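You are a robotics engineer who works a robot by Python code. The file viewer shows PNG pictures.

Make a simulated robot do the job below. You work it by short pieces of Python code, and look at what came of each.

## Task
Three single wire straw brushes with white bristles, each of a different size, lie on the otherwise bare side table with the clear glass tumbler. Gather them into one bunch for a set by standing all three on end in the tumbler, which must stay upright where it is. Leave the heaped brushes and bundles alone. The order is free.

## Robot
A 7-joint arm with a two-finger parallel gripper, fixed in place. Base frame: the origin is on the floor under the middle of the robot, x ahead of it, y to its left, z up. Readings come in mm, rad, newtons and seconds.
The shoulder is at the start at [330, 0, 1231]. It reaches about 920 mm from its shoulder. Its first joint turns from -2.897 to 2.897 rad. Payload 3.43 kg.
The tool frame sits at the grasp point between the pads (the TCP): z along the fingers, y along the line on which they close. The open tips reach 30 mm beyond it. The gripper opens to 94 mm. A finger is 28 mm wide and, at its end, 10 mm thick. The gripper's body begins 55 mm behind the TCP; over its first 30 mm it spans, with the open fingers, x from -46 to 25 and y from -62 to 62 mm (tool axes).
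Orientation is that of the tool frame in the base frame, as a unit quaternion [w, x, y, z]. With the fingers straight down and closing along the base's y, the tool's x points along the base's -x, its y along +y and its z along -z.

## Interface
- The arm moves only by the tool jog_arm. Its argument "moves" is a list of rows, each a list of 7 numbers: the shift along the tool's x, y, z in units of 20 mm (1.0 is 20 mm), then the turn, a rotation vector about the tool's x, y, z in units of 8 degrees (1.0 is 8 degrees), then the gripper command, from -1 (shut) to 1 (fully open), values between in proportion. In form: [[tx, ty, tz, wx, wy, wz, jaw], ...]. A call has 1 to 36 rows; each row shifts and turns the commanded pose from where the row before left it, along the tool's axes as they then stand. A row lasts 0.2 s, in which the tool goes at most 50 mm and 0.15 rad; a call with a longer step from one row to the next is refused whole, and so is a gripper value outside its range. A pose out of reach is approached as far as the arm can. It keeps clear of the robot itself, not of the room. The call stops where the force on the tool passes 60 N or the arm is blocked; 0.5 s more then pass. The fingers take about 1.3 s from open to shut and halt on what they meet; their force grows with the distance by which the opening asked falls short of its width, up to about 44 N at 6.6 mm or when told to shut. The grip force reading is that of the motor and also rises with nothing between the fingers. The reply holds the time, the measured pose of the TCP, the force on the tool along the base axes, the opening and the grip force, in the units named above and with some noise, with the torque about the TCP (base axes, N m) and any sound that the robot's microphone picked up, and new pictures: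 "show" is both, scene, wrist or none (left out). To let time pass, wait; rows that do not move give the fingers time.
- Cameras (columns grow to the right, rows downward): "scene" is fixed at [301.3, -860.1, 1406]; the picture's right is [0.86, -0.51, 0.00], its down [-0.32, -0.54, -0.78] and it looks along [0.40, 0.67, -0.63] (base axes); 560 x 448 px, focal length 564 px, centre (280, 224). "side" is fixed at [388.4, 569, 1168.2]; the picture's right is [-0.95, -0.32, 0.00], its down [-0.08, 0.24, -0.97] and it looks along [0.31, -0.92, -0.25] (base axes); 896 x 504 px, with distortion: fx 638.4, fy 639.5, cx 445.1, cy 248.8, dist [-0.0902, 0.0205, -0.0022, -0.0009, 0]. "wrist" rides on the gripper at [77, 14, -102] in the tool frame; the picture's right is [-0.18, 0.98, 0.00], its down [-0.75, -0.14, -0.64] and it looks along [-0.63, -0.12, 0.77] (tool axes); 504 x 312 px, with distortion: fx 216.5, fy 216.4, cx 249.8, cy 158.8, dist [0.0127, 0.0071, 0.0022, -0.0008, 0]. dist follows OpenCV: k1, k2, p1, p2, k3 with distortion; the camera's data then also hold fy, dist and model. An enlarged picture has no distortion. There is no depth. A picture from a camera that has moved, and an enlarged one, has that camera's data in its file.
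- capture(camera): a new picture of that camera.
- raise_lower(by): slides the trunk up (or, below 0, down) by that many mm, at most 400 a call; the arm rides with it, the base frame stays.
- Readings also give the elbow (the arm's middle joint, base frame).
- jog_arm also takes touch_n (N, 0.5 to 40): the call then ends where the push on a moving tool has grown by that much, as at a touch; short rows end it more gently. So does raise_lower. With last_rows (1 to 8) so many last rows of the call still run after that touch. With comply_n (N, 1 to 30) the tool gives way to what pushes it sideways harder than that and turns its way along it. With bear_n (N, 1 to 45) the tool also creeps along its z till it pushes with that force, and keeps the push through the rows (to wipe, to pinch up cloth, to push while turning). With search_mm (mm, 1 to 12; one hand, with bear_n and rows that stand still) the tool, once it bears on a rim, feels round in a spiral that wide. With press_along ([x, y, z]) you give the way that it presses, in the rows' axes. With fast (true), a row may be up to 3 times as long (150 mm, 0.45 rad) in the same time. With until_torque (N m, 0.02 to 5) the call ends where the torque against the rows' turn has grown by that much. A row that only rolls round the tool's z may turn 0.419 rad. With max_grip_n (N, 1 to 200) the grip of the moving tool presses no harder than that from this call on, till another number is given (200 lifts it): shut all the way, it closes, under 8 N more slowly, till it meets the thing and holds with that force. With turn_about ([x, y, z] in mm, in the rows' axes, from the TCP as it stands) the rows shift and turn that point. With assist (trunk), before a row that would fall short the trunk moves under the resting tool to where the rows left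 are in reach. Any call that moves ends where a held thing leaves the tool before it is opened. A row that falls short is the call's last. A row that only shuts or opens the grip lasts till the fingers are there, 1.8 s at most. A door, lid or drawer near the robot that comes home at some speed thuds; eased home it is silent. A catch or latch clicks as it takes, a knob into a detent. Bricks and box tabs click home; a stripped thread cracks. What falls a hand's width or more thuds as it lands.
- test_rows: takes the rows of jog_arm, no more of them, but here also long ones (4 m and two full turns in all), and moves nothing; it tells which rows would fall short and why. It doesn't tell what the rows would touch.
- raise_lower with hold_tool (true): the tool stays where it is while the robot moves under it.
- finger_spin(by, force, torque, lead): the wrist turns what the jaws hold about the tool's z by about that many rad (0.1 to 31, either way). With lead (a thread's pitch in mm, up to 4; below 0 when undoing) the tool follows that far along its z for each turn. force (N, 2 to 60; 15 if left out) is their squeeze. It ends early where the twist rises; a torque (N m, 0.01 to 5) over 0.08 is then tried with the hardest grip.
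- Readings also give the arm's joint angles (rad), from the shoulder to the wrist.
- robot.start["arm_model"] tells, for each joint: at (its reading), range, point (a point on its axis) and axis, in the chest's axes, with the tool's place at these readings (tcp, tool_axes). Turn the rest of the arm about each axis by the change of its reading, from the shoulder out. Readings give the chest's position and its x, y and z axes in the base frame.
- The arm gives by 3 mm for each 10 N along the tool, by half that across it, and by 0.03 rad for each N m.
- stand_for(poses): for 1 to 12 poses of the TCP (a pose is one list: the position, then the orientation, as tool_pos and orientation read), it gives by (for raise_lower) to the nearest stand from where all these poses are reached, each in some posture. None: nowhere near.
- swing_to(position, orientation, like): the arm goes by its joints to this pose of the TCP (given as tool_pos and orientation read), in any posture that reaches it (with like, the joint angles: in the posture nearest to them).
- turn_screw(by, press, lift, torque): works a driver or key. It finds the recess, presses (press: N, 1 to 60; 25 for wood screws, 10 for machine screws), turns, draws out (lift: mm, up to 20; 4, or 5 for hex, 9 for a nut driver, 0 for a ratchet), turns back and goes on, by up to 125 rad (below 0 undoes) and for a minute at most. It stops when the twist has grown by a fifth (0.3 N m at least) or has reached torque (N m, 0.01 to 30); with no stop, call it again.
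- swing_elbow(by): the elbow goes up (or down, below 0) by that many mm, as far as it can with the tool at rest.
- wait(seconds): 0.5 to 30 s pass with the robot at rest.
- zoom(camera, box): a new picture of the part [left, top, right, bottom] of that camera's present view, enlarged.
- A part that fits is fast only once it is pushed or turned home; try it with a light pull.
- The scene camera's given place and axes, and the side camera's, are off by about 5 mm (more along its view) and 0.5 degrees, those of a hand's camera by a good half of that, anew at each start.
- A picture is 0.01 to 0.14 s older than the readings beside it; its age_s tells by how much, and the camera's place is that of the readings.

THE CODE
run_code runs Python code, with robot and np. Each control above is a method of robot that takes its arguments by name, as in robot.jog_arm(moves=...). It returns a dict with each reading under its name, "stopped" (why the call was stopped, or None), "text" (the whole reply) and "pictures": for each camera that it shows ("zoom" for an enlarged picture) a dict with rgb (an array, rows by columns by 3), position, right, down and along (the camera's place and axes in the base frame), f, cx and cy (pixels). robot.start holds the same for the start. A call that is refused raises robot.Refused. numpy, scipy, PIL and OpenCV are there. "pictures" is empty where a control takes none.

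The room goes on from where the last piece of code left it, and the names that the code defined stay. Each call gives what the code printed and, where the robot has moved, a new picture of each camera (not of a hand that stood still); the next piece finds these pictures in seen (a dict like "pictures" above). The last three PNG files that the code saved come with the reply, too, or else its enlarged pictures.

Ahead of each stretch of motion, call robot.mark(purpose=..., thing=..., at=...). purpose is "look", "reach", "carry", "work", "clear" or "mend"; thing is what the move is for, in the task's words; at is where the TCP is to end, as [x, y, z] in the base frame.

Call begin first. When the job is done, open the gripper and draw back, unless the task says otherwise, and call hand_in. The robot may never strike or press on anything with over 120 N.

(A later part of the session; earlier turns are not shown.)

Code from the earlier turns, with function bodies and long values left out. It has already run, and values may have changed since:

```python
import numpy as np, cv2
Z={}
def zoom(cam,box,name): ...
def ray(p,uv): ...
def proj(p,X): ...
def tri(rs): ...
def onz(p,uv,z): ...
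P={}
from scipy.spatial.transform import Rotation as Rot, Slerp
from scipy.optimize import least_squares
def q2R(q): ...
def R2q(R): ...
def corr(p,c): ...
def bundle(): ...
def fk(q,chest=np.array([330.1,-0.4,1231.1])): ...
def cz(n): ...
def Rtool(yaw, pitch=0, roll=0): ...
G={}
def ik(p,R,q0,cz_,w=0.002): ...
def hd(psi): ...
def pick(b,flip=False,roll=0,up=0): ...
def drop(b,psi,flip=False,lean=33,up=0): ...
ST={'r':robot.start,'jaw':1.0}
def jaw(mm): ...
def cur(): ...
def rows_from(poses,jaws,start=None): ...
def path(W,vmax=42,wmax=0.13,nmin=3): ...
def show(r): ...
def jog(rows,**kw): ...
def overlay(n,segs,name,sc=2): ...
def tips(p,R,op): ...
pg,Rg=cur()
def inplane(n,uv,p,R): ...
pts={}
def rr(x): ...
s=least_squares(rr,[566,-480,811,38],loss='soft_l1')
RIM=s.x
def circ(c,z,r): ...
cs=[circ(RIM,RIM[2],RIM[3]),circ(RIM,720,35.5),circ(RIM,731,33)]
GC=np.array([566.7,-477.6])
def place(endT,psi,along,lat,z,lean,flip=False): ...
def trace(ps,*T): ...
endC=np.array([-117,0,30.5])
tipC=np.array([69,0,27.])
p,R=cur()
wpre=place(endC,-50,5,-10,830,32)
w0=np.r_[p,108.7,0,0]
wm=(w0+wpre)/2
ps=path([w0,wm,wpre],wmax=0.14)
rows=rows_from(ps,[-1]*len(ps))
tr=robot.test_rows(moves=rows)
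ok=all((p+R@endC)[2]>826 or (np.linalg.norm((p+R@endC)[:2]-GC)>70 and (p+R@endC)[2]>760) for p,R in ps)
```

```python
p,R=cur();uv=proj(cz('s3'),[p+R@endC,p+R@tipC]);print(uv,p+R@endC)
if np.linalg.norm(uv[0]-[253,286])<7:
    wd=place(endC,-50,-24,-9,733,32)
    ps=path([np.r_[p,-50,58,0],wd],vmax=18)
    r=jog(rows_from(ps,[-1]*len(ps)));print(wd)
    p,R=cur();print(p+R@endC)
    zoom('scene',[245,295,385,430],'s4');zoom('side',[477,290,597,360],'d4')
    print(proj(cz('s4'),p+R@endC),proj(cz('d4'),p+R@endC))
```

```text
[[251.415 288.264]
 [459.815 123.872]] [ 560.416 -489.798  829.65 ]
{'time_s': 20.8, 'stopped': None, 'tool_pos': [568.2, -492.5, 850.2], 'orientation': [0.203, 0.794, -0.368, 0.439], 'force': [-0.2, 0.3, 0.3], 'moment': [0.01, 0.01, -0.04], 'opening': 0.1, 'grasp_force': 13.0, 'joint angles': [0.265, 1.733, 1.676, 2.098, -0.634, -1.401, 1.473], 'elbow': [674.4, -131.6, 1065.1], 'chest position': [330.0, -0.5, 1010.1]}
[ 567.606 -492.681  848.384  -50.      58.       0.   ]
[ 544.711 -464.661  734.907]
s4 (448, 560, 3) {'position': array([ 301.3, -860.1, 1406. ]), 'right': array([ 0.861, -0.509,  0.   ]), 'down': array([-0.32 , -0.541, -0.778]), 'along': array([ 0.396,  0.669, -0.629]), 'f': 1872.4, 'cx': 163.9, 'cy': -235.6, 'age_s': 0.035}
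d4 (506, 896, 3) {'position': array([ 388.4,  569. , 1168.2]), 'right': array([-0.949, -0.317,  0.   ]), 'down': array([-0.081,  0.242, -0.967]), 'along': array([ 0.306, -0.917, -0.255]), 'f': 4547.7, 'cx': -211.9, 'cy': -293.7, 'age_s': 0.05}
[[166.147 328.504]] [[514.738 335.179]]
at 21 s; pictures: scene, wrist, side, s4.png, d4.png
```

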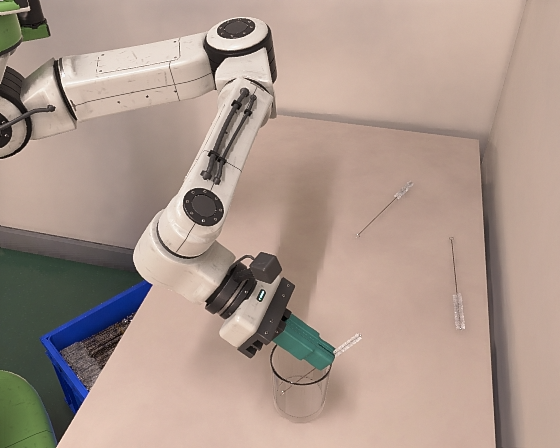

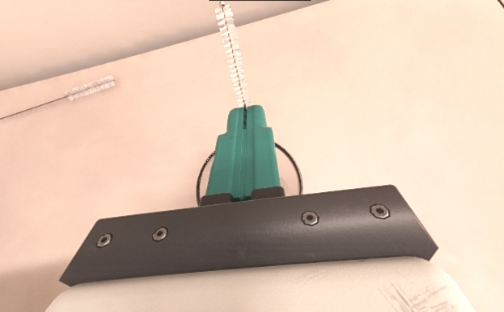

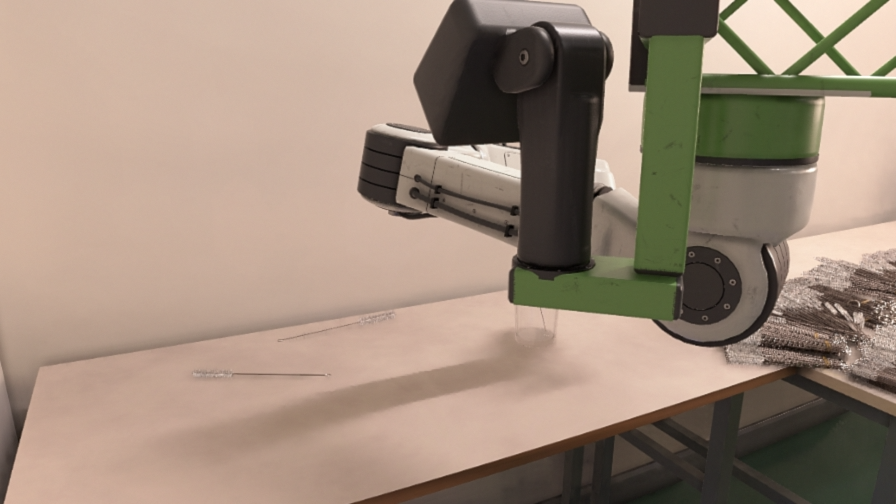

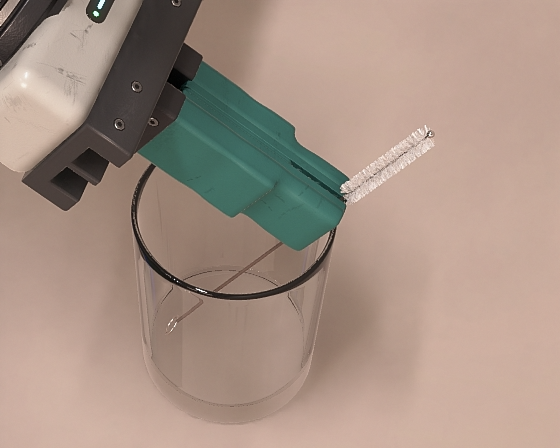

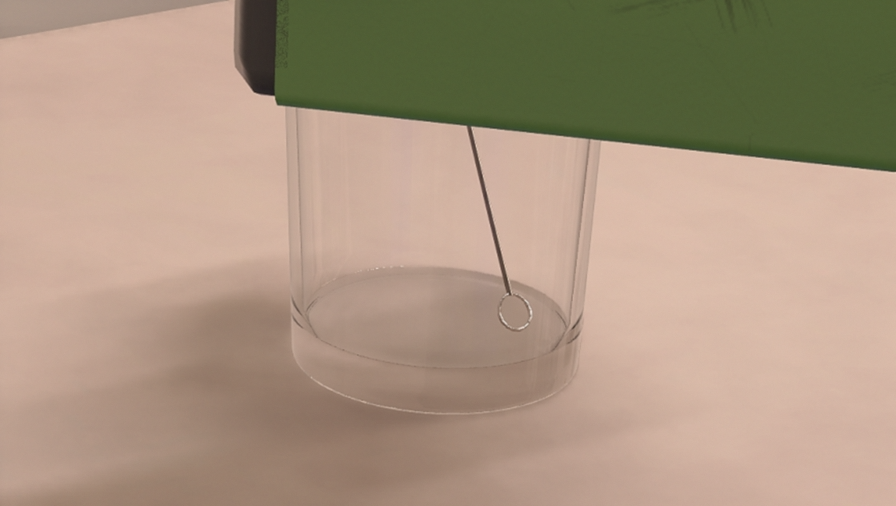

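```python
r=jog([[-0.14,0,0,0,0,0,-1]])
p,R=cur()
robot.mark(purpose='clear',thing='small straw brush',at=[float(v) for v in p-30*R[:,2]+[0,0,25]])
r=jog([[0,0,0,0,0,0,jaw(18)]]);print(r['text'][-200:])
zoom('scene',[245,295,385,430],'s4');zoom('side',[477,290,597,360],'d4')
```

```text
{'time_s': 21.4, 'stopped': None, 'tool_pos': [566.6, -491.2, 846.8], 'orientation': [0.203, 0.794, -0.368, 0.439], 'force': [0.3, 0.1, 0.2], 'moment': [-0.02, 0.0, 0.02], 'opening': 0.1, 'grasp_force': 13.6, 'joint angles': [0.267, 1.728, 1.681, 2.103, -0.627, -1.407, 1.468], 'elbow': [671.9, -133.1, 1064.5], 'chest position': [330.0, -0.5, 1010.1]}
{'time_s': 22.6, 'stopped': None, 'tool_pos': [566.8, -491.3, 847.1], 'orientation': [0.204, 0.794, -0.369, 0.438], 'force': [-0.1, -0.2, 0.3], 'moment': [-0.04, -0.03, 0.01], 'opening': 18.2, 'grasp_force': 0.0, 'joint angles': [0.267, 1.728, 1.679, 2.103, -0.627, -1.407, 1.468], 'elbow': [671.9, -133.1, 1064.5], 'chest position': [330.0, -0.5, 1010.1]}
about the tool's z of: [1.222, -6.109]
trunk travel left (down, up): [-206.0, 404.0]
chest position: [330.0, -0.5, 1010.1]
chest axes: [[1.0, 0.0, -0.0002], [0.0, 1.0, 0.0001], [0.0002, -0.0001, 1.0]]
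s4 (448, 560, 3) {'position': array([ 301.3, -860.1, 1406. ]), 'right': array([ 0.861, -0.509,  0.   ]), 'down': array([-0.32 , -0.541, -0.778]), 'along': array([ 0.396,  0.669, -0.629]), 'f': 1872.4, 'cx': 163.9, 'cy': -235.6, 'age_s': 0.036}
d4 (506, 896, 3) {'position': array([ 388.4,  569. , 1168.2]), 'right': array([-0.949, -0.317,  0.   ]), 'down': array([-0.081,  0.242, -0.967]), 'along': array([ 0.306, -0.917, -0.255]), 'f': 4547.7, 'cx': -211.9, 'cy': -293.7, 'age_s': 0.051}
at 23 s; pictures: scene, wrist, side, s4.png, d4.png
```

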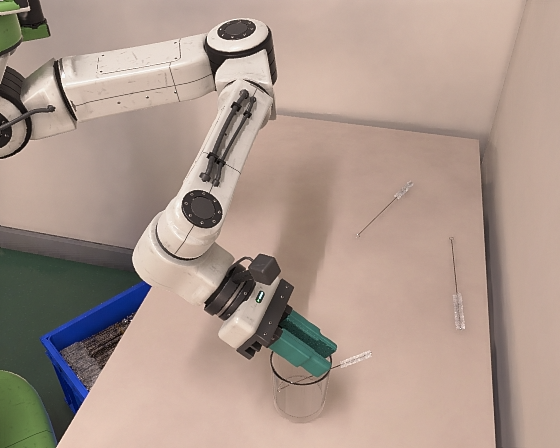

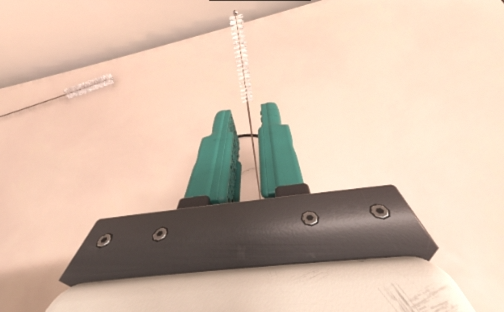

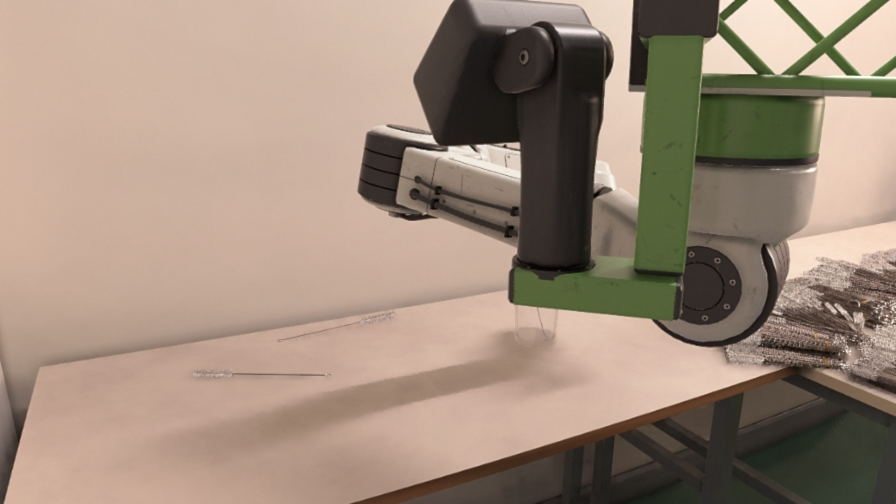

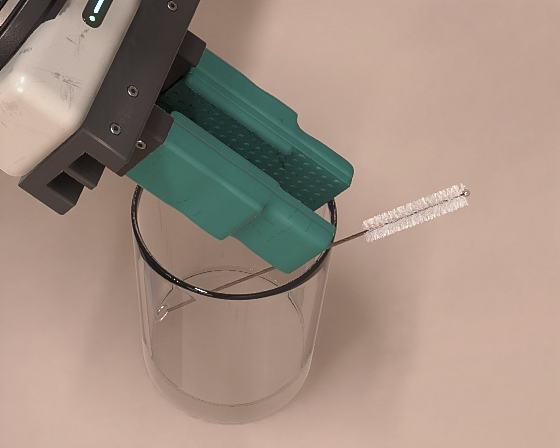

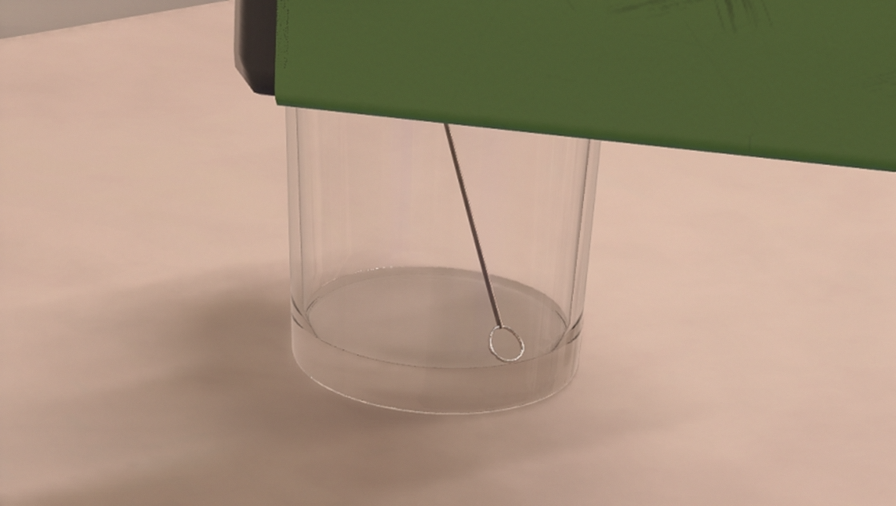

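```python
for b in 'AB':
    d=P[b+'tip']-P[b+'loop'];d/=np.linalg.norm(d)
    s=(P[b+'neck']-P[b+'loop'])@d-19
    g=P[b+'loop']+d*s;yaw=np.degrees(np.arctan2(d[1],d[0]));G[b]=(g,yaw,s);print(b,G[b])
zoom('wrist',[170,0,330,160],'w10')
p,R=cur()
wA=pick('A',up=22)
w1=np.r_[p-30*R[:,2]+[0,0,25],-50,58,0]
w2=np.r_[650,-400,900,-34,44,0]
w3=wA+[-35,-25,50,-4,4,0]
ps=path([np.r_[p,-50,58,0],w1,w2,w3,wA]);trace(ps,np.array([0,0,30.]))
rows=rows_from(ps,np.interp(np.arange(len(ps)),[4,5],[jaw(18),jaw(22)]));tr=robot.test_rows(moves=rows);print(len(rows),tr['text'])
if 'every row' in tr['text']:
    robot.mark(purpose='reach',thing='middle-sized straw brush',at=[float(v) for v in pick('A')[:3]])
    r=jog(rows);print(wA)
    zoom('scene',[245,295,385,430],'s5');zoom('wrist',[150,30,350,190],'w11');zoom('scene',[335,160,435,260],'s6');t11=cur()
```

```text
A (array([ 970.82 , -189.545,  724.423]), np.float64(20.82646216060985), np.float64(130.62508202640828))
B (array([ 907.464, -432.748,  724.979]), np.float64(-130.95283878520308), np.float64(134.55232385749332))
w10 (313, 504, 3) {'position': array([ 527.6, -466.1,  968.2]), 'right': array([-0.814, -0.56 , -0.155]), 'down': array([-0.502,  0.812, -0.296]), 'along': array([ 0.292, -0.163, -0.943]), 'f': 424.9, 'cx': 251.4, 'cy': 310.1, 'age_s': 0.023}
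[ 561. -488.  858.] (array([ 577., -507.,  842.]), 31)
[ 552. -478.  881.] (array([ 568., -498.,  866.]), 20)
[ 569. -450.  895.] (array([ 586., -468.,  878.]), 22)
[ 602. -429.  898.] (array([ 620., -444.,  879.]), 62)
[ 635. -409.  900.] (array([ 653., -422.,  879.]), 102)
[ 668. -388.  900.] (array([ 685., -398.,  877.]), 142)
[ 699. -367.  898.] (array([ 715., -375.,  874.]), 180)
[ 729. -348.  894.] (array([ 744., -353.,  869.]), 216)
[ 758. -329.  889.] (array([ 772., -332.,  862.]), 252)
[ 788. -310.  882.] (array([ 800., -312.,  855.]), 286)
[ 818. -291.  874.] (array([ 828., -292.,  846.]), 321)
[ 848. -272.  864.] (array([ 856., -271.,  835.]), 356)
[ 880. -252.  852.] (array([ 886., -251.,  823.]), 391)
[ 911. -231.  837.] (array([ 915., -231.,  807.]), 427)
[ 940. -211.  819.] (array([ 942., -211.,  790.]), 461)
[ 957. -200.  798.] (array([ 958., -199.,  768.]), 480)
[ 966. -193.  781.] (array([ 966., -193.,  751.]), 491)
[ 971. -190.  773.] (array([ 971., -190.,  743.]), 496)
18 every row is in reach
{'time_s': 26.7, 'stopped': None, 'tool_pos': [971.9, -190.1, 773.2], 'orientation': [-0.001, 0.984, 0.18, 0.0], 'force': [-0.7, -0.5, -0.1], 'moment': [-0.03, 0.0, 0.03], 'opening': 22.3, 'grasp_force': 0.1, 'joint angles': [-0.099, 1.515, 1.539, 0.63, -1.51, -1.543, 2.25], 'elbow': [701.6, -1.7, 993.5], 'chest position': [330.0, -0.4, 1009.4]}
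[ 970.82  -189.545  773.      20.826    0.       0.   ]
s5 (448, 560, 3) {'position': array([ 301.3, -860.1, 1406. ]), 'right': array([ 0.861, -0.509,  0.   ]), 'down': array([-0.32 , -0.541, -0.778]), 'along': array([ 0.396,  0.669, -0.629]), 'f': 1872.4, 'cx': 163.9, 'cy': -235.6, 'age_s': 0.038}
w11 (313, 504, 3) {'position': array([1050.6, -176. ,  875.5]), 'right': array([ 0.173, -0.985, -0.001]), 'down': array([-0.756, -0.134,  0.64 ]), 'along': array([-0.631, -0.11 , -0.768]), 'f': 423.4, 'cx': 251.3, 'cy': 251.5, 'age_s': 0.025}
s6 (448, 560, 3) {'position': array([ 301.3, -860.1, 1406. ]), 'right': array([ 0.861, -0.509,  0.   ]), 'down': array([-0.32 , -0.541, -0.778]), 'along': array([ 0.396,  0.669, -0.629]), 'f': 2527.8, 'cx': -190.4, 'cy': 286.7, 'age_s': 0.038}
at 27 s; pictures: scene, wrist, side, s5.png, w11.png, s6.png
```

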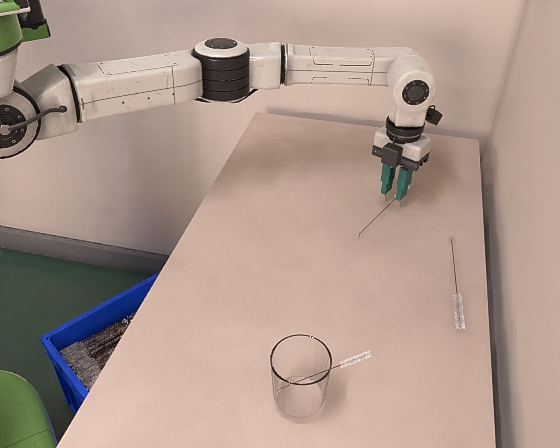

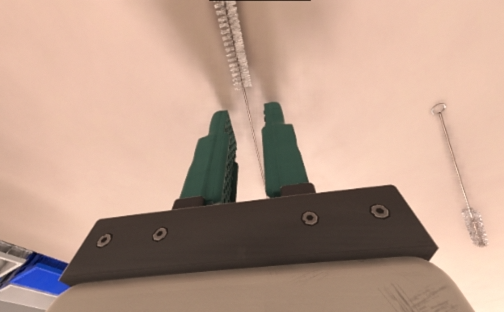

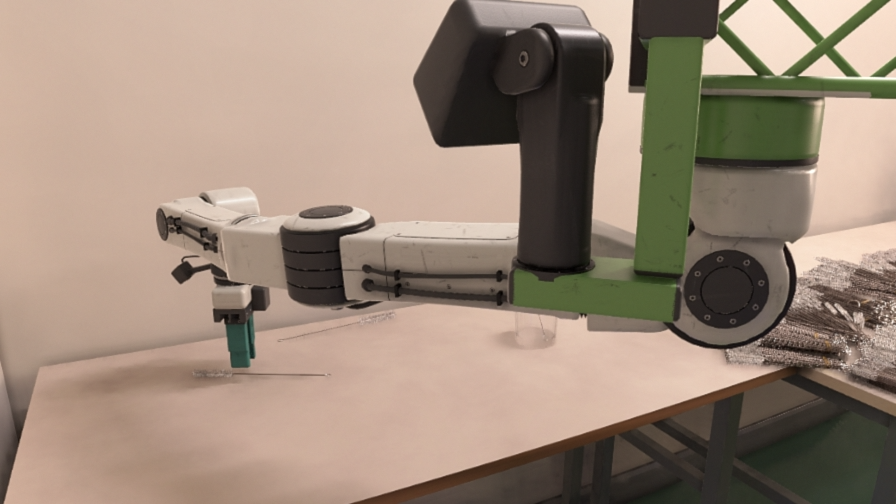

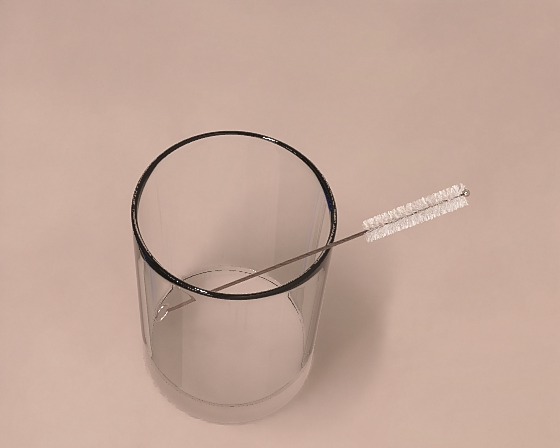

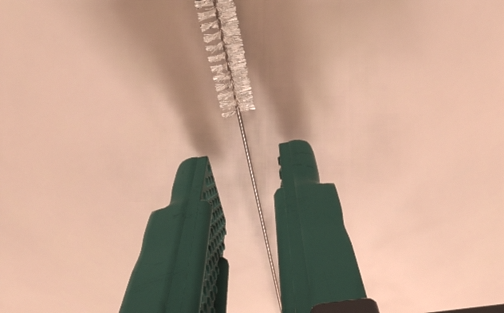

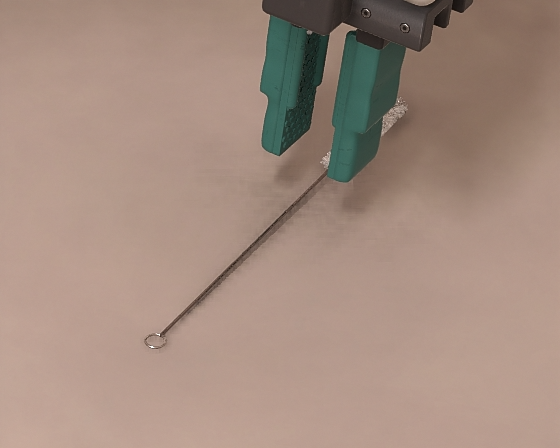

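```python
p,R=cur()
n1=R.T@(onz(cz('w11'),(238.5,111),725.5)-p);n2=R.T@(onz(cz('w11'),(277,297),722)-p);print(n1,n2,R.T@(P['Aneck']-p),R.T@(P['Aloop']-p))
tg=p+R@[n1[0]-20,(n1[1]+(R.T@(P['Aneck']-p))[1])/2,0];tg[2]=751.0
ps=path([np.r_[p,20.8,0,0],np.r_[tg,20.8,0,0]],vmax=10)
r=jog(rows_from(ps,[jaw(22)]*len(ps)))
if r['tool_pos'][2]<752 and abs(r['force'][2])<4:
    r=jog([[0,0,0,0,0,0,-1]]);pg,Rg=cur()
zoom('wrist',[190,50,310,170],'w12');zoom('side',[180,330,340,420],'d5')
```

```text
[22.775 -1.407 47.711] [-76.478  -2.319  51.177] [18.16  -0.752 48.173] [-131.408   -0.585   52.297]
{'time_s': 28.2, 'stopped': None, 'tool_pos': [973.3, -188.5, 751.2], 'orientation': [-0.001, 0.984, 0.18, 0.001], 'force': [0.9, 0.9, -1.3], 'moment': [0.01, -0.04, -0.01], 'opening': 22.3, 'grasp_force': 0.1, 'joint angles': [-0.098, 1.482, 1.539, 0.618, -1.491, -1.515, 2.26], 'elbow': [700.5, -3.1, 976.5], 'chest position': [330.1, -0.4, 1009.4]}
{'time_s': 33.4, 'stopped': None, 'tool_pos': [973.6, -187.6, 751.7], 'orientation': [-0.001, 0.983, 0.183, 0.001], 'force': [0.2, -0.2, 1.4], 'moment': [-0.02, 0.0, 0.01], 'opening': 1.0, 'grasp_force': 5.2, 'joint angles': [-0.094, 1.482, 1.538, 0.611, -1.489, -1.515, 2.257], 'elbow': [698.5, -3.8, 977.3], 'chest position': [330.0, -0.4, 1009.4]}
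w12 (313, 504, 3) {'position': array([1051. , -174.3,  854.7]), 'right': array([ 0.18 , -0.984, -0.002]), 'down': array([-0.755, -0.14 ,  0.641]), 'along': array([-0.631, -0.114, -0.768]), 'f': 564.0, 'cx': 251.3, 'cy': 283.3, 'age_s': 0.029}
d5 (506, 896, 3) {'position': array([ 388.4,  569. , 1168.2]), 'right': array([-0.949, -0.317,  0.   ]), 'down': array([-0.081,  0.242, -0.967]), 'along': array([ 0.306, -0.917, -0.255]), 'f': 3444.5, 'cx': 1463.6, 'cy': -439.7, 'age_s': 0.024}
at 33 s; pictures: scene, wrist, side, w12.png, d5.png
```

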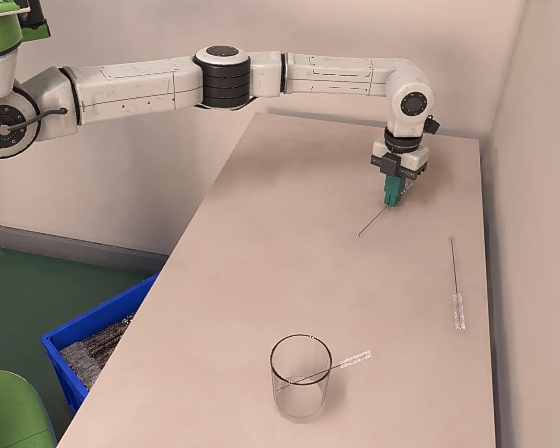

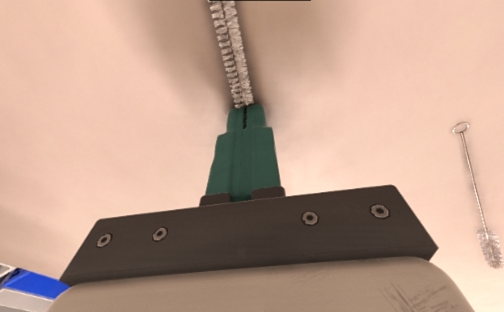

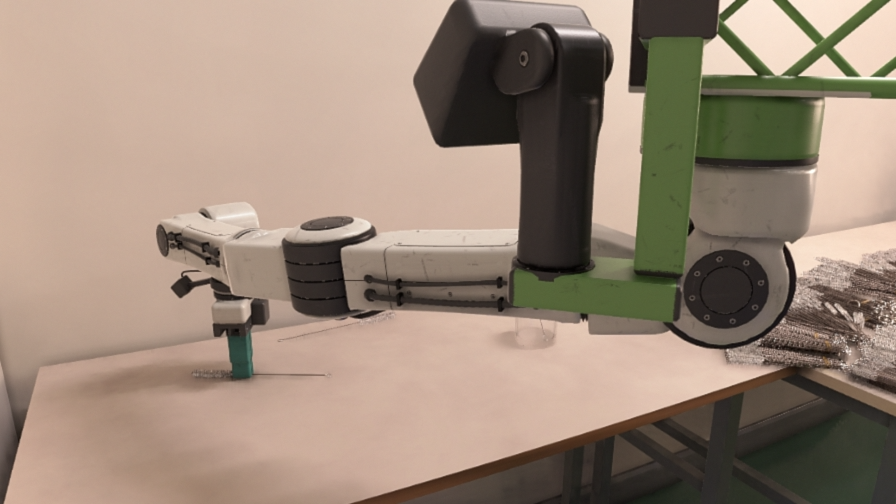

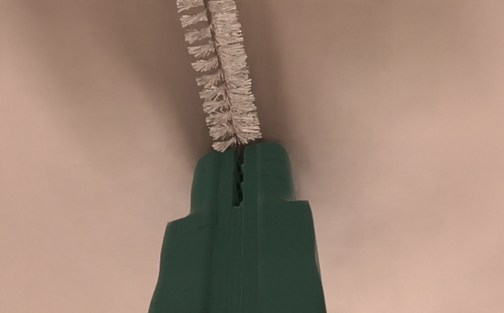

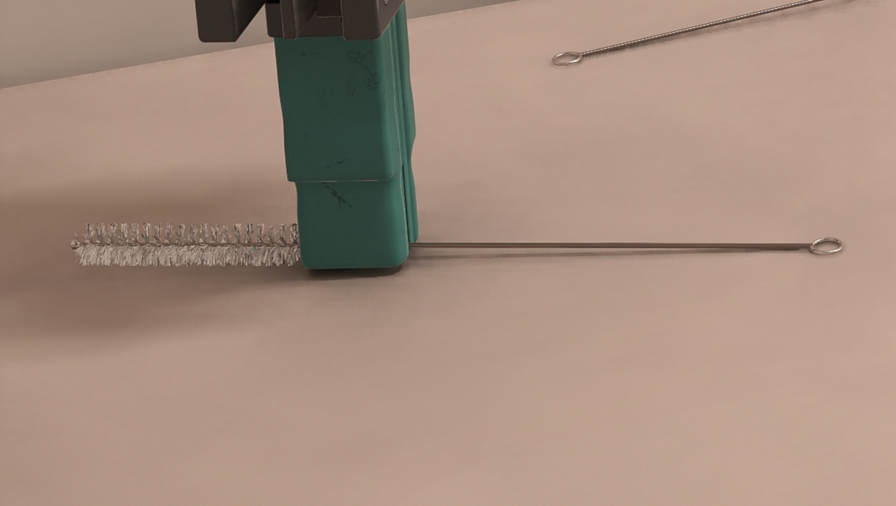

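```python
print(ST['r']['text'])
c=robot.capture(camera='wrist');print(c['text'])
def loc(X,psi=-50): d=X-np.r_[GC,0];return np.round([d@hd(psi),d@hd(psi+90),d[2]],1)
Ct,e=tri([ray(cz('s5'),(466.5,193)),ray(cz('w10'),tuple(proj(Z['w10'],sum(np.array(ray(seen['wrist'],(0,0)))*0)+Z['w10']['position']+100*(Z['w10']['along']+Z['w10']['right']*(236-249.8)/216.5+Z['w10']['down']*(12.5-158.8)/216.4))[0]))]);print(Ct,e,loc(Ct))
Cl,e=tri([ray(cz('s5'),(158,316)),ray(cz('d4'),(506,343))]);print(Cl,e,loc(Cl),np.linalg.norm(Ct-Cl),np.degrees(np.arccos((Ct-Cl)[2]/np.linalg.norm(Ct-Cl))))
p,R=cur();print(inplane('d5',(843,246),p,R),inplane('d5',(75,244),p,R))
```

```text
time_s: 33.4
tool_pos: [973.6, -187.6, 751.7]
orientation: [-0.001, 0.983, 0.183, 0.001]
force: [0.2, -0.2, 1.4]
mean force: [0.11, -0.08, 1.1]
moment: [-0.02, 0.0, 0.01]
opening: 1.0
grasp_force: 5.2
joint angles: [-0.094, 1.482, 1.538, 0.611, -1.489, -1.515, 2.257]
elbow: [698.5, -3.8, 977.3]
joints allow a turn about the tool's z of: [0.698, -5.236]
trunk travel left (down, up): [-206.0, 404.0]
chest position: [330.0, -0.4, 1009.4]
chest axes: [[1.0, 0.0, -0.0002], [0.0, 1.0, 0.0], [0.0002, 0.0, 1.0]]
taken
[ 614.374 -552.117  874.668] [array([-0.6, -0.2, -0.5]), array([0.6, 0.2, 0.5])] [ 87.7 -11.4 874.7]
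[ 545.291 -457.866  735.196] [array([-0.5, -0. , -0.2]), array([0.5, 0. , 0.2])] [-28.9  -3.7 735.2] 181.95628067515753 39.95828339133883
[-138.518    0.      30.378] [78.658  0.    25.13 ]
at 33 s; pictures: none, as the robot has not moved
```

```python
endA=np.array([-138.5,0,30.4]);tipA=np.array([78.7,0,25.1])
p,R=cur()
wpre=place(endA,-51.5,5,6,830,32)
wdA=place(endA,-51.5,-27,6,732.5,32)
ps=path([np.r_[p,21,0,0],np.r_[p+[-4,-3,30],21,0,0],np.r_[800,-350,905,-18,33,0],wpre],vmax=36);trace(ps,endA,tipA)
rows=rows_from(ps,[-1]*len(ps));tr=robot.test_rows(moves=rows);print(len(rows),tr['text'])
ok=all((p+R@endA)[2]>826 or (np.linalg.norm((p+R@endA)[:2]-GC)>110 and (p+R@endA)[2]>725) for p,R in ps)
if ok and 'every row' in tr['text']:
    robot.mark(purpose='carry',thing='middle-sized straw brush',at=[float(v) for v in wdA[:3]])
    r=jog(rows);print(wpre)
    zoom('scene',[225,230,435,430],'s7');zoom('wrist',[190,50,310,170],'w13')
    p,R=cur();print(proj(cz('s7'),[p+R@endA,p+R@tipA]),loc(p+R@endA))
```

```text
[ 973. -188.  763.] (array([ 843., -238.,  733.]), 366) (array([1046., -160.,  738.]), 575)
[ 968. -192.  786.] (array([ 839., -241.,  755.]), 361) (array([1042., -163.,  761.]), 570)
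[ 953. -205.  813.] (array([ 823., -249.,  778.]), 344) (array([1029., -180.,  791.]), 550)
[ 933. -224.  834.] (array([ 803., -256.,  789.]), 323) (array([1012., -205.,  817.]), 522)
[ 911. -245.  850.] (array([ 783., -264.,  794.]), 303) (array([ 993., -233.,  840.]), 491)
[ 890. -266.  863.] (array([ 765., -273.,  797.]), 285) (array([ 972., -261.,  860.]), 460)
[ 868. -287.  875.] (array([ 748., -282.,  798.]), 267) (array([ 950., -290.,  878.]), 427)
[ 846. -308.  885.] (array([ 733., -293.,  800.]), 249) (array([ 927., -319.,  895.]), 393)
[ 822. -330.  896.] (array([ 719., -306.,  801.]), 230) (array([ 901., -349.,  912.]), 358)
[ 797. -352.  906.] (array([ 704., -321.,  804.]), 208) (array([ 873., -378.,  928.]), 322)
[ 773. -374.  917.] (array([ 688., -338.,  809.]), 185) (array([ 844., -405.,  944.]), 287)
[ 748. -396.  926.] (array([ 673., -356.,  813.]), 161) (array([ 815., -432.,  959.]), 252)
[ 722. -418.  935.] (array([ 656., -376.,  817.]), 136) (array([ 785., -457.,  972.]), 219)
[ 697. -439.  944.] (array([ 640., -397.,  821.]), 109) (array([ 754., -482.,  985.]), 187)
[ 671. -461.  951.] (array([ 622., -419.,  824.]), 81) (array([ 723., -507.,  996.]), 159)
[ 644. -483.  957.] (array([ 604., -442.,  827.]), 52) (array([ 691., -530., 1006.]), 135)
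[ 624. -499.  961.] (array([ 589., -460.,  829.]), 29) (array([ 667., -547., 1012.]), 122)
[ 611. -510.  963.] (array([ 580., -472.,  830.]), 14) (array([ 651., -559., 1015.]), 117)
[ 604. -515.  964.] (array([ 575., -478.,  830.]), 8) (array([ 643., -564., 1017.]), 116)
19 every row is in reach
at 33 s; pictures: scene, wrist, side
```

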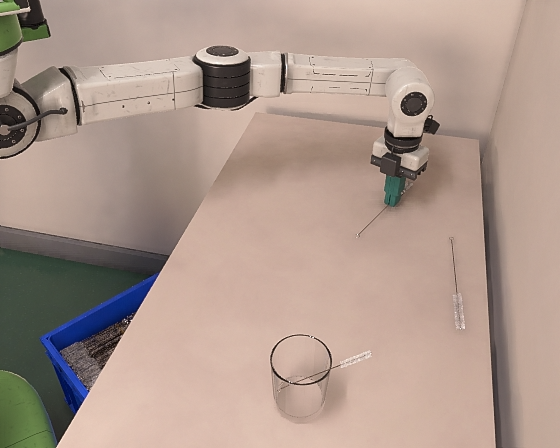

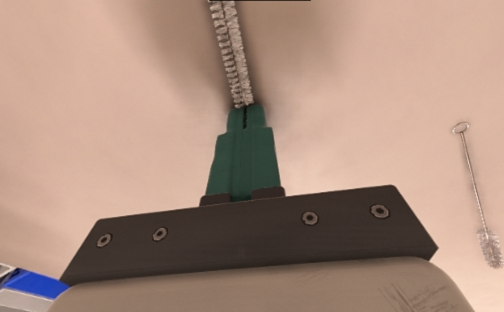

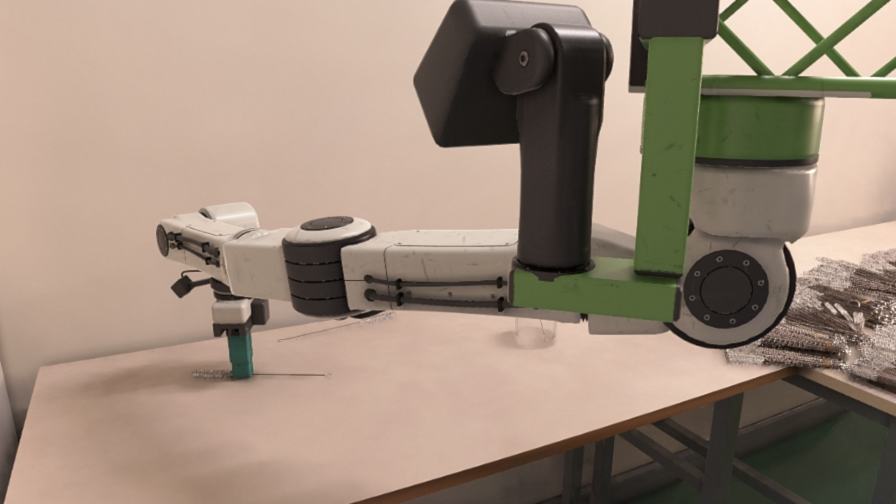

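```python
p,R=cur()
ps=path([np.r_[p,21,0,0],np.r_[p+[-4,-3,30],21,0,0],np.r_[800,-350,935,-18,33,0],wpre],vmax=36)
rows=rows_from(ps,[-1]*len(ps));tr=robot.test_rows(moves=rows);print(len(rows),tr['text'])
ok=all((p+R@endA)[2]>826 or (np.linalg.norm((p+R@endA)[:2]-GC)>110 and (p+R@endA)[2]>725) for p,R in ps);print(ok)
if ok and 'every row' in tr['text']:
    robot.mark(purpose='carry',thing='middle-sized straw brush',at=[float(v) for v in wdA[:3]])
    r=jog(rows);print(wpre)
    zoom('scene',[225,230,435,430],'s7');zoom('wrist',[190,50,310,170],'w13')
    p,R=cur();print(proj(cz('s7'),[p+R@endA,p+R@tipA]),loc(p+R@endA))
```

```text
19 every row is in reach
True
{'time_s': 37.7, 'stopped': None, 'tool_pos': [602.1, -511.8, 963.8], 'orientation': [0.213, 0.787, -0.379, 0.437], 'force': [1.0, 0.3, -0.9], 'moment': [0.05, -0.03, -0.04], 'opening': 1.0, 'grasp_force': 5.0, 'joint angles': [0.178, 1.88, 1.484, 1.951, -0.892, -1.265, 1.717], 'elbow': [669.2, -97.1, 1127.2], 'chest position': [330.0, -0.5, 1009.6]}
[ 604.148 -515.04   963.564  -51.5     58.       0.   ]
s7 (448, 560, 3) {'position': array([ 301.3, -860.1, 1406. ]), 'right': array([ 0.861, -0.509,  0.   ]), 'down': array([-0.32 , -0.541, -0.778]), 'along': array([ 0.396,  0.669, -0.629]), 'f': 1263.9, 'cx': 168.0, 'cy': -13.4, 'age_s': 0.045}
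w13 (313, 504, 3) {'position': array([ 565. , -484.6, 1083.2]), 'right': array([-0.831, -0.535, -0.152]), 'down': array([-0.476,  0.826, -0.302]), 'along': array([ 0.287, -0.179, -0.941]), 'f': 564.0, 'cx': 251.3, 'cy': 283.3, 'age_s': 0.031}
[[221.693 260.99 ]
 [466.254  62.528]] [  1.8   5.9 830.1]
at 38 s; pictures: scene, wrist, side, s7.png, w13.png
```

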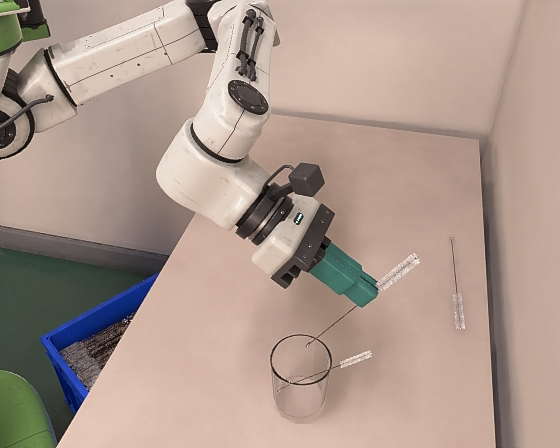

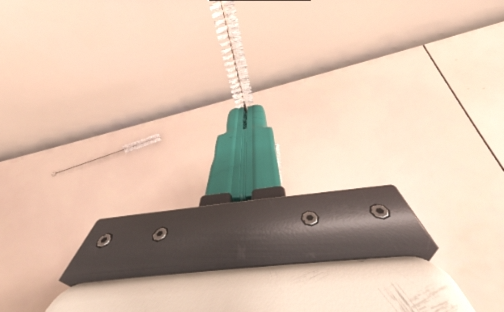

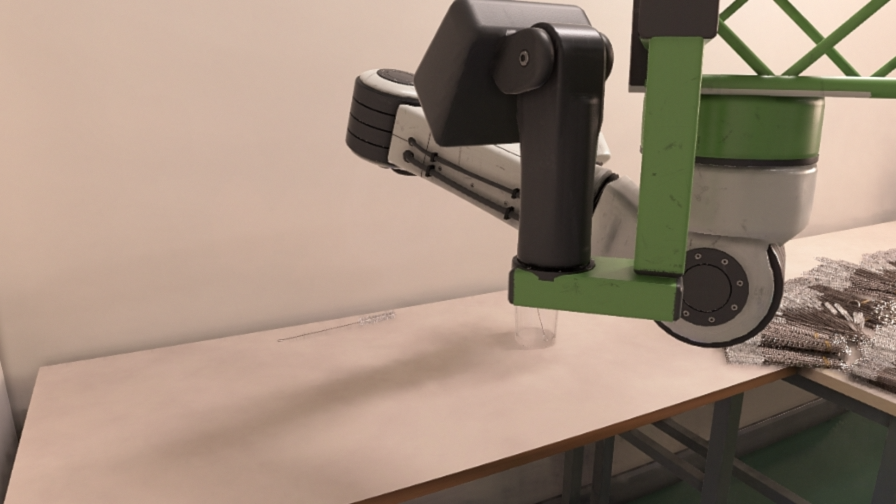

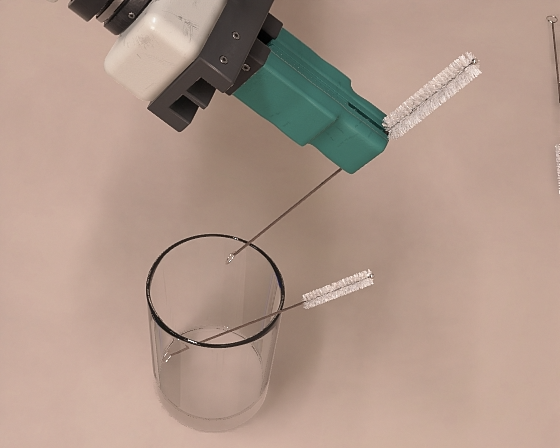

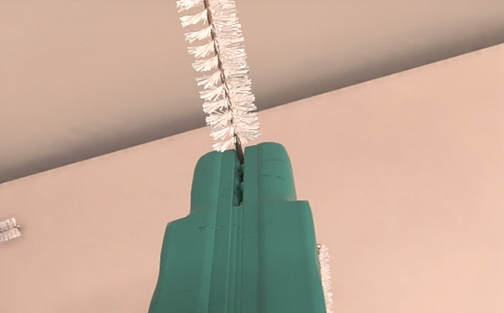

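```python
def camB(w): return np.stack([w['right'],w['down'],w['along']],1)
_R0=q2R(robot.start['orientation']);_p0=np.array(robot.start['tool_pos'])
print(robot.start['text'][-50:])
Bt=np.array([[-0.1829,0.9832,0],[-0.7549,-0.1400,-0.6409],[-0.6298,-0.1178,0.7676]]).T
def settled(n=8):
    ps_=[];Rs=[]
    for i in range(n):
        w=robot.capture(camera='wrist')['pictures']['wrist']
        R=Rot.from_matrix(camB(w)@Bt.T).as_matrix();Rs.append(R);ps_.append(w['position']-R@[77,14,-102])
    return np.mean(ps_,0),Rot.from_matrix(Rs).mean().as_matrix(),np.std(ps_,0)
print(settled(),cur())
```

```text
], [-0.0002, 1.0, -0.0001], [0.0001, 0.0001, 1.0]]
(array([ 604.063, -512.103,  963.84 ]), array([[ 0.331, -0.784,  0.525],
       [-0.413, -0.62 , -0.667],
       [ 0.849,  0.004, -0.529]]), array([0., 0., 0.])) (array([ 602.1, -511.8,  963.8]), array([[ 0.33 , -0.783,  0.527],
       [-0.411, -0.622, -0.667],
       [ 0.85 ,  0.004, -0.527]]))
at 38 s; pictures: none, as the robot has not moved
```

```python
p,R=cur();p=p+[1.2,-1.0,0]
wdA=place(endA,-51.5,-27,6,732.5,32)
ps=path([np.r_[p,-51.5,58,0],wdA],vmax=18)
r=jog(rows_from(ps,[-1]*len(ps),start=(p,Rtool(-51.5,58,0))));print(wdA)
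p,R=cur();print(loc(p+R@endA))
zoom('scene',[245,285,405,430],'s8');zoom('side',[477,290,597,360],'d6')
print(proj(cz('s8'),p+R@endA),proj(cz('d6'),p+R@endA))
```

```text
{'time_s': 40.0, 'stopped': None, 'tool_pos': [584.2, -491.7, 865.9], 'orientation': [0.214, 0.787, -0.381, 0.436], 'force': [0.8, 0.0, 0.2], 'moment': [0.0, 0.02, 0.0], 'opening': 1.0, 'grasp_force': 4.9, 'joint angles': [0.204, 1.751, 1.642, 2.093, -0.66, -1.328, 1.538], 'elbow': [680.5, -111.6, 1074.2], 'chest position': [331.0, -0.9, 1010.5]}
[ 584.228 -489.997  866.064  -51.5     58.       0.   ]
[-25.3   5.2 732.3]
s8 (448, 560, 3) {'position': array([ 301.3, -860.1, 1406. ]), 'right': array([ 0.861, -0.509,  0.   ]), 'down': array([-0.32 , -0.541, -0.778]), 'along': array([ 0.396,  0.669, -0.629]), 'f': 1743.3, 'cx': 141.0, 'cy': -188.5, 'age_s': 0.046}
d6 (506, 896, 3) {'position': array([ 388.4,  569. , 1168.2]), 'right': array([-0.949, -0.317,  0.   ]), 'down': array([-0.081,  0.242, -0.967]), 'along': array([ 0.306, -0.917, -0.255]), 'f': 4547.7, 'cx': -211.9, 'cy': -293.7, 'age_s': 0.027}
[[150.366 314.458]] [[467.474 355.479]]
at 40 s; pictures: scene, wrist, side, s8.png, d6.png
```

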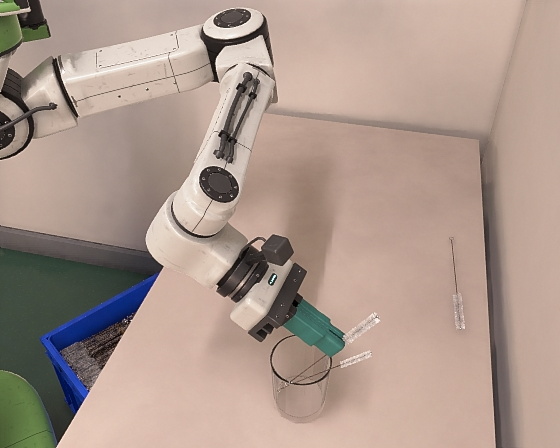

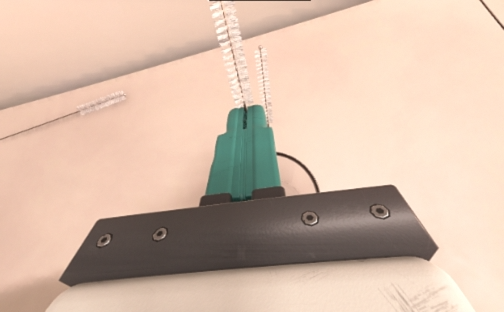

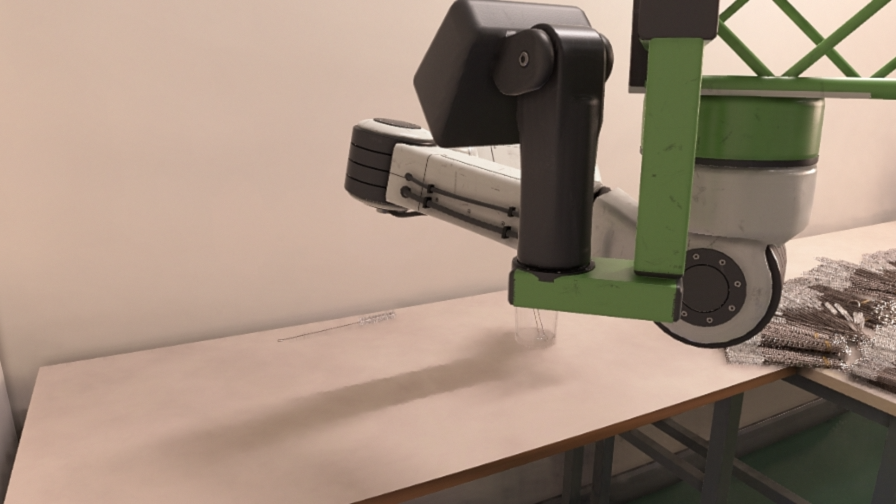

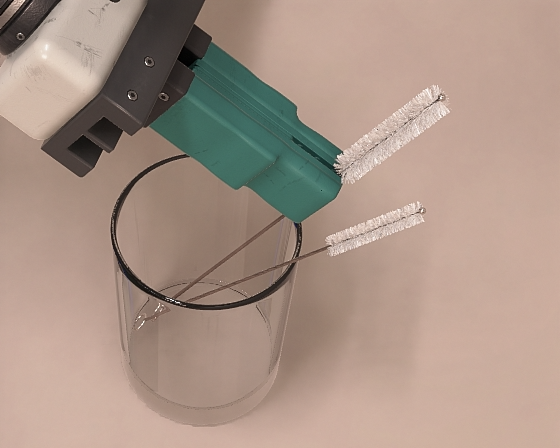

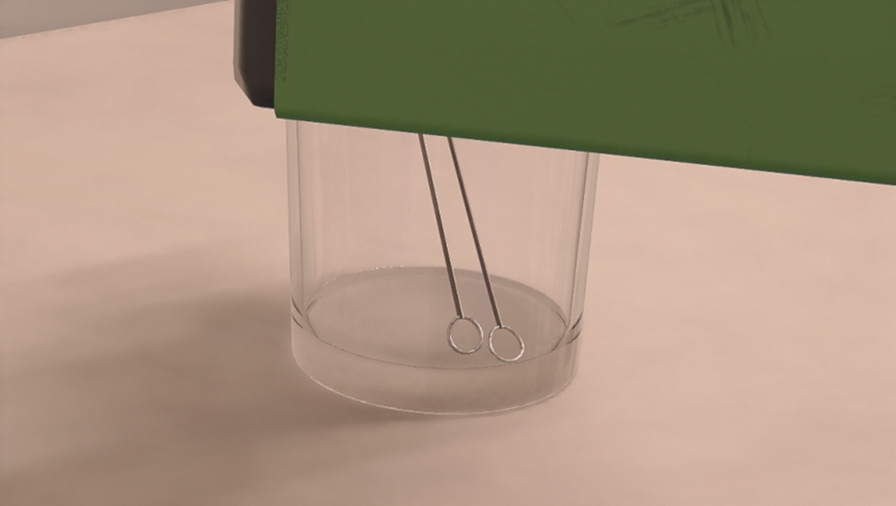

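```python
p,R=cur()
robot.mark(purpose='clear',thing='middle-sized straw brush',at=[float(v) for v in p-25*R[:,2]+[0,0,20]])
r=jog([[0,0,0,0,0,0,jaw(18)]])
zoom('scene',[245,285,405,430],'s8');zoom('side',[477,290,597,360],'d6');zoom('wrist',[170,0,330,160],'w14')
p,R=cur()
for roll in (-6,-7,-8,-9,-10):
    wB=pick('B',True,roll,up=22)
    w1=np.r_[p-25*R[:,2]+[0,0,20],-51.5,58,0]
    w2=np.r_[660,-405,900,-28,44,0]
    w3=wB+[-40,8,50,-12,5,0]
    ps=path([np.r_[p,-51.5,58,0],w1,w2,w3,wB])
    wg=pick('B',True,roll,up=2)
    rows=rows_from(ps+[(wg[:3],Rtool(*wg[3:]))],[jaw(18)]*(len(ps)+1));tr=robot.test_rows(moves=rows);print(roll,len(rows),tr['text'])
for p_,R_ in ps: print(np.round(p_),loc(p_+30*R_[:,2]))
```

```text
{'time_s': 40.8, 'stopped': None, 'tool_pos': [584.5, -491.7, 865.5], 'orientation': [0.214, 0.787, -0.381, 0.436], 'force': [0.3, 0.3, -0.6], 'moment': [-0.01, 0.01, 0.01], 'opening': 17.9, 'grasp_force': 0.2, 'joint angles': [0.204, 1.751, 1.642, 2.093, -0.66, -1.326, 1.538], 'elbow': [681.0, -109.3, 1073.3], 'chest position': [331.0, -0.9, 1010.5]}
s8 (448, 560, 3) {'position': array([ 301.3, -860.1, 1406. ]), 'right': array([ 0.861, -0.509,  0.   ]), 'down': array([-0.32 , -0.541, -0.778]), 'along': array([ 0.396,  0.669, -0.629]), 'f': 1743.3, 'cx': 141.0, 'cy': -188.5, 'age_s': 0.046}
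d6 (506, 896, 3) {'position': array([ 388.4,  569. , 1168.2]), 'right': array([-0.949, -0.317,  0.   ]), 'down': array([-0.081,  0.242, -0.967]), 'along': array([ 0.306, -0.917, -0.255]), 'f': 4547.7, 'cx': -211.9, 'cy': -293.7, 'age_s': 0.028}
w14 (313, 504, 3) {'position': array([ 546.2, -464.4,  983.9]), 'right': array([-0.832, -0.534, -0.152]), 'down': array([-0.475,  0.827, -0.301]), 'along': array([ 0.286, -0.178, -0.942]), 'f': 424.9, 'cx': 251.4, 'cy': 310.1, 'age_s': 0.033}
-6 20 every row is in reach
-7 20 every row is in reach
-8 20 every row is in reach
-9 20 every row is in reach
-10 20 every row is in reach
[ 579. -487.  877.] [ 40.7   2.7 861.5]
[ 571. -474.  899.] [ 25.5   5.6 882.9]
[ 593. -442.  900.] [ 14.2  44.8 882.3]
[ 617. -423.  900.] [ 13.5  78.2 880.9]
[ 641. -410.  900.] [ 16.9 107.  879.6]
[ 664. -405.  900.] [ 25.8 129.2 878.2]
[ 686. -405.  899.] [ 37.7 146.8 875.5]
[ 707. -406.  896.] [ 49.7 163.1 871. ]
[ 728. -407.  891.] [ 61.7 178.1 865. ]
[ 748. -409.  884.] [ 74.  192.1 857.5]
[ 768. -410.  876.] [ 86.5 205.2 848.8]
[ 787. -412.  867.] [ 99.4 217.8 839. ]
[ 807. -414.  857.] [112.9 230.2 828.1]
[ 827. -417.  845.] [126.9 242.8 816.3]
[ 848. -419.  833.] [141.7 255.8 803.4]
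[ 869. -422.  818.] [157.3 269.5 788.5]
[ 886. -425.  797.] [170.6 279.7 767.8]
[ 898. -428.  781.] [180.  286.4 751.2]
[ 904. -429.  773.] [184.7 289.9 743. ]
at 41 s; pictures: scene, wrist, side, s8.png, d6.png, w14.png
```

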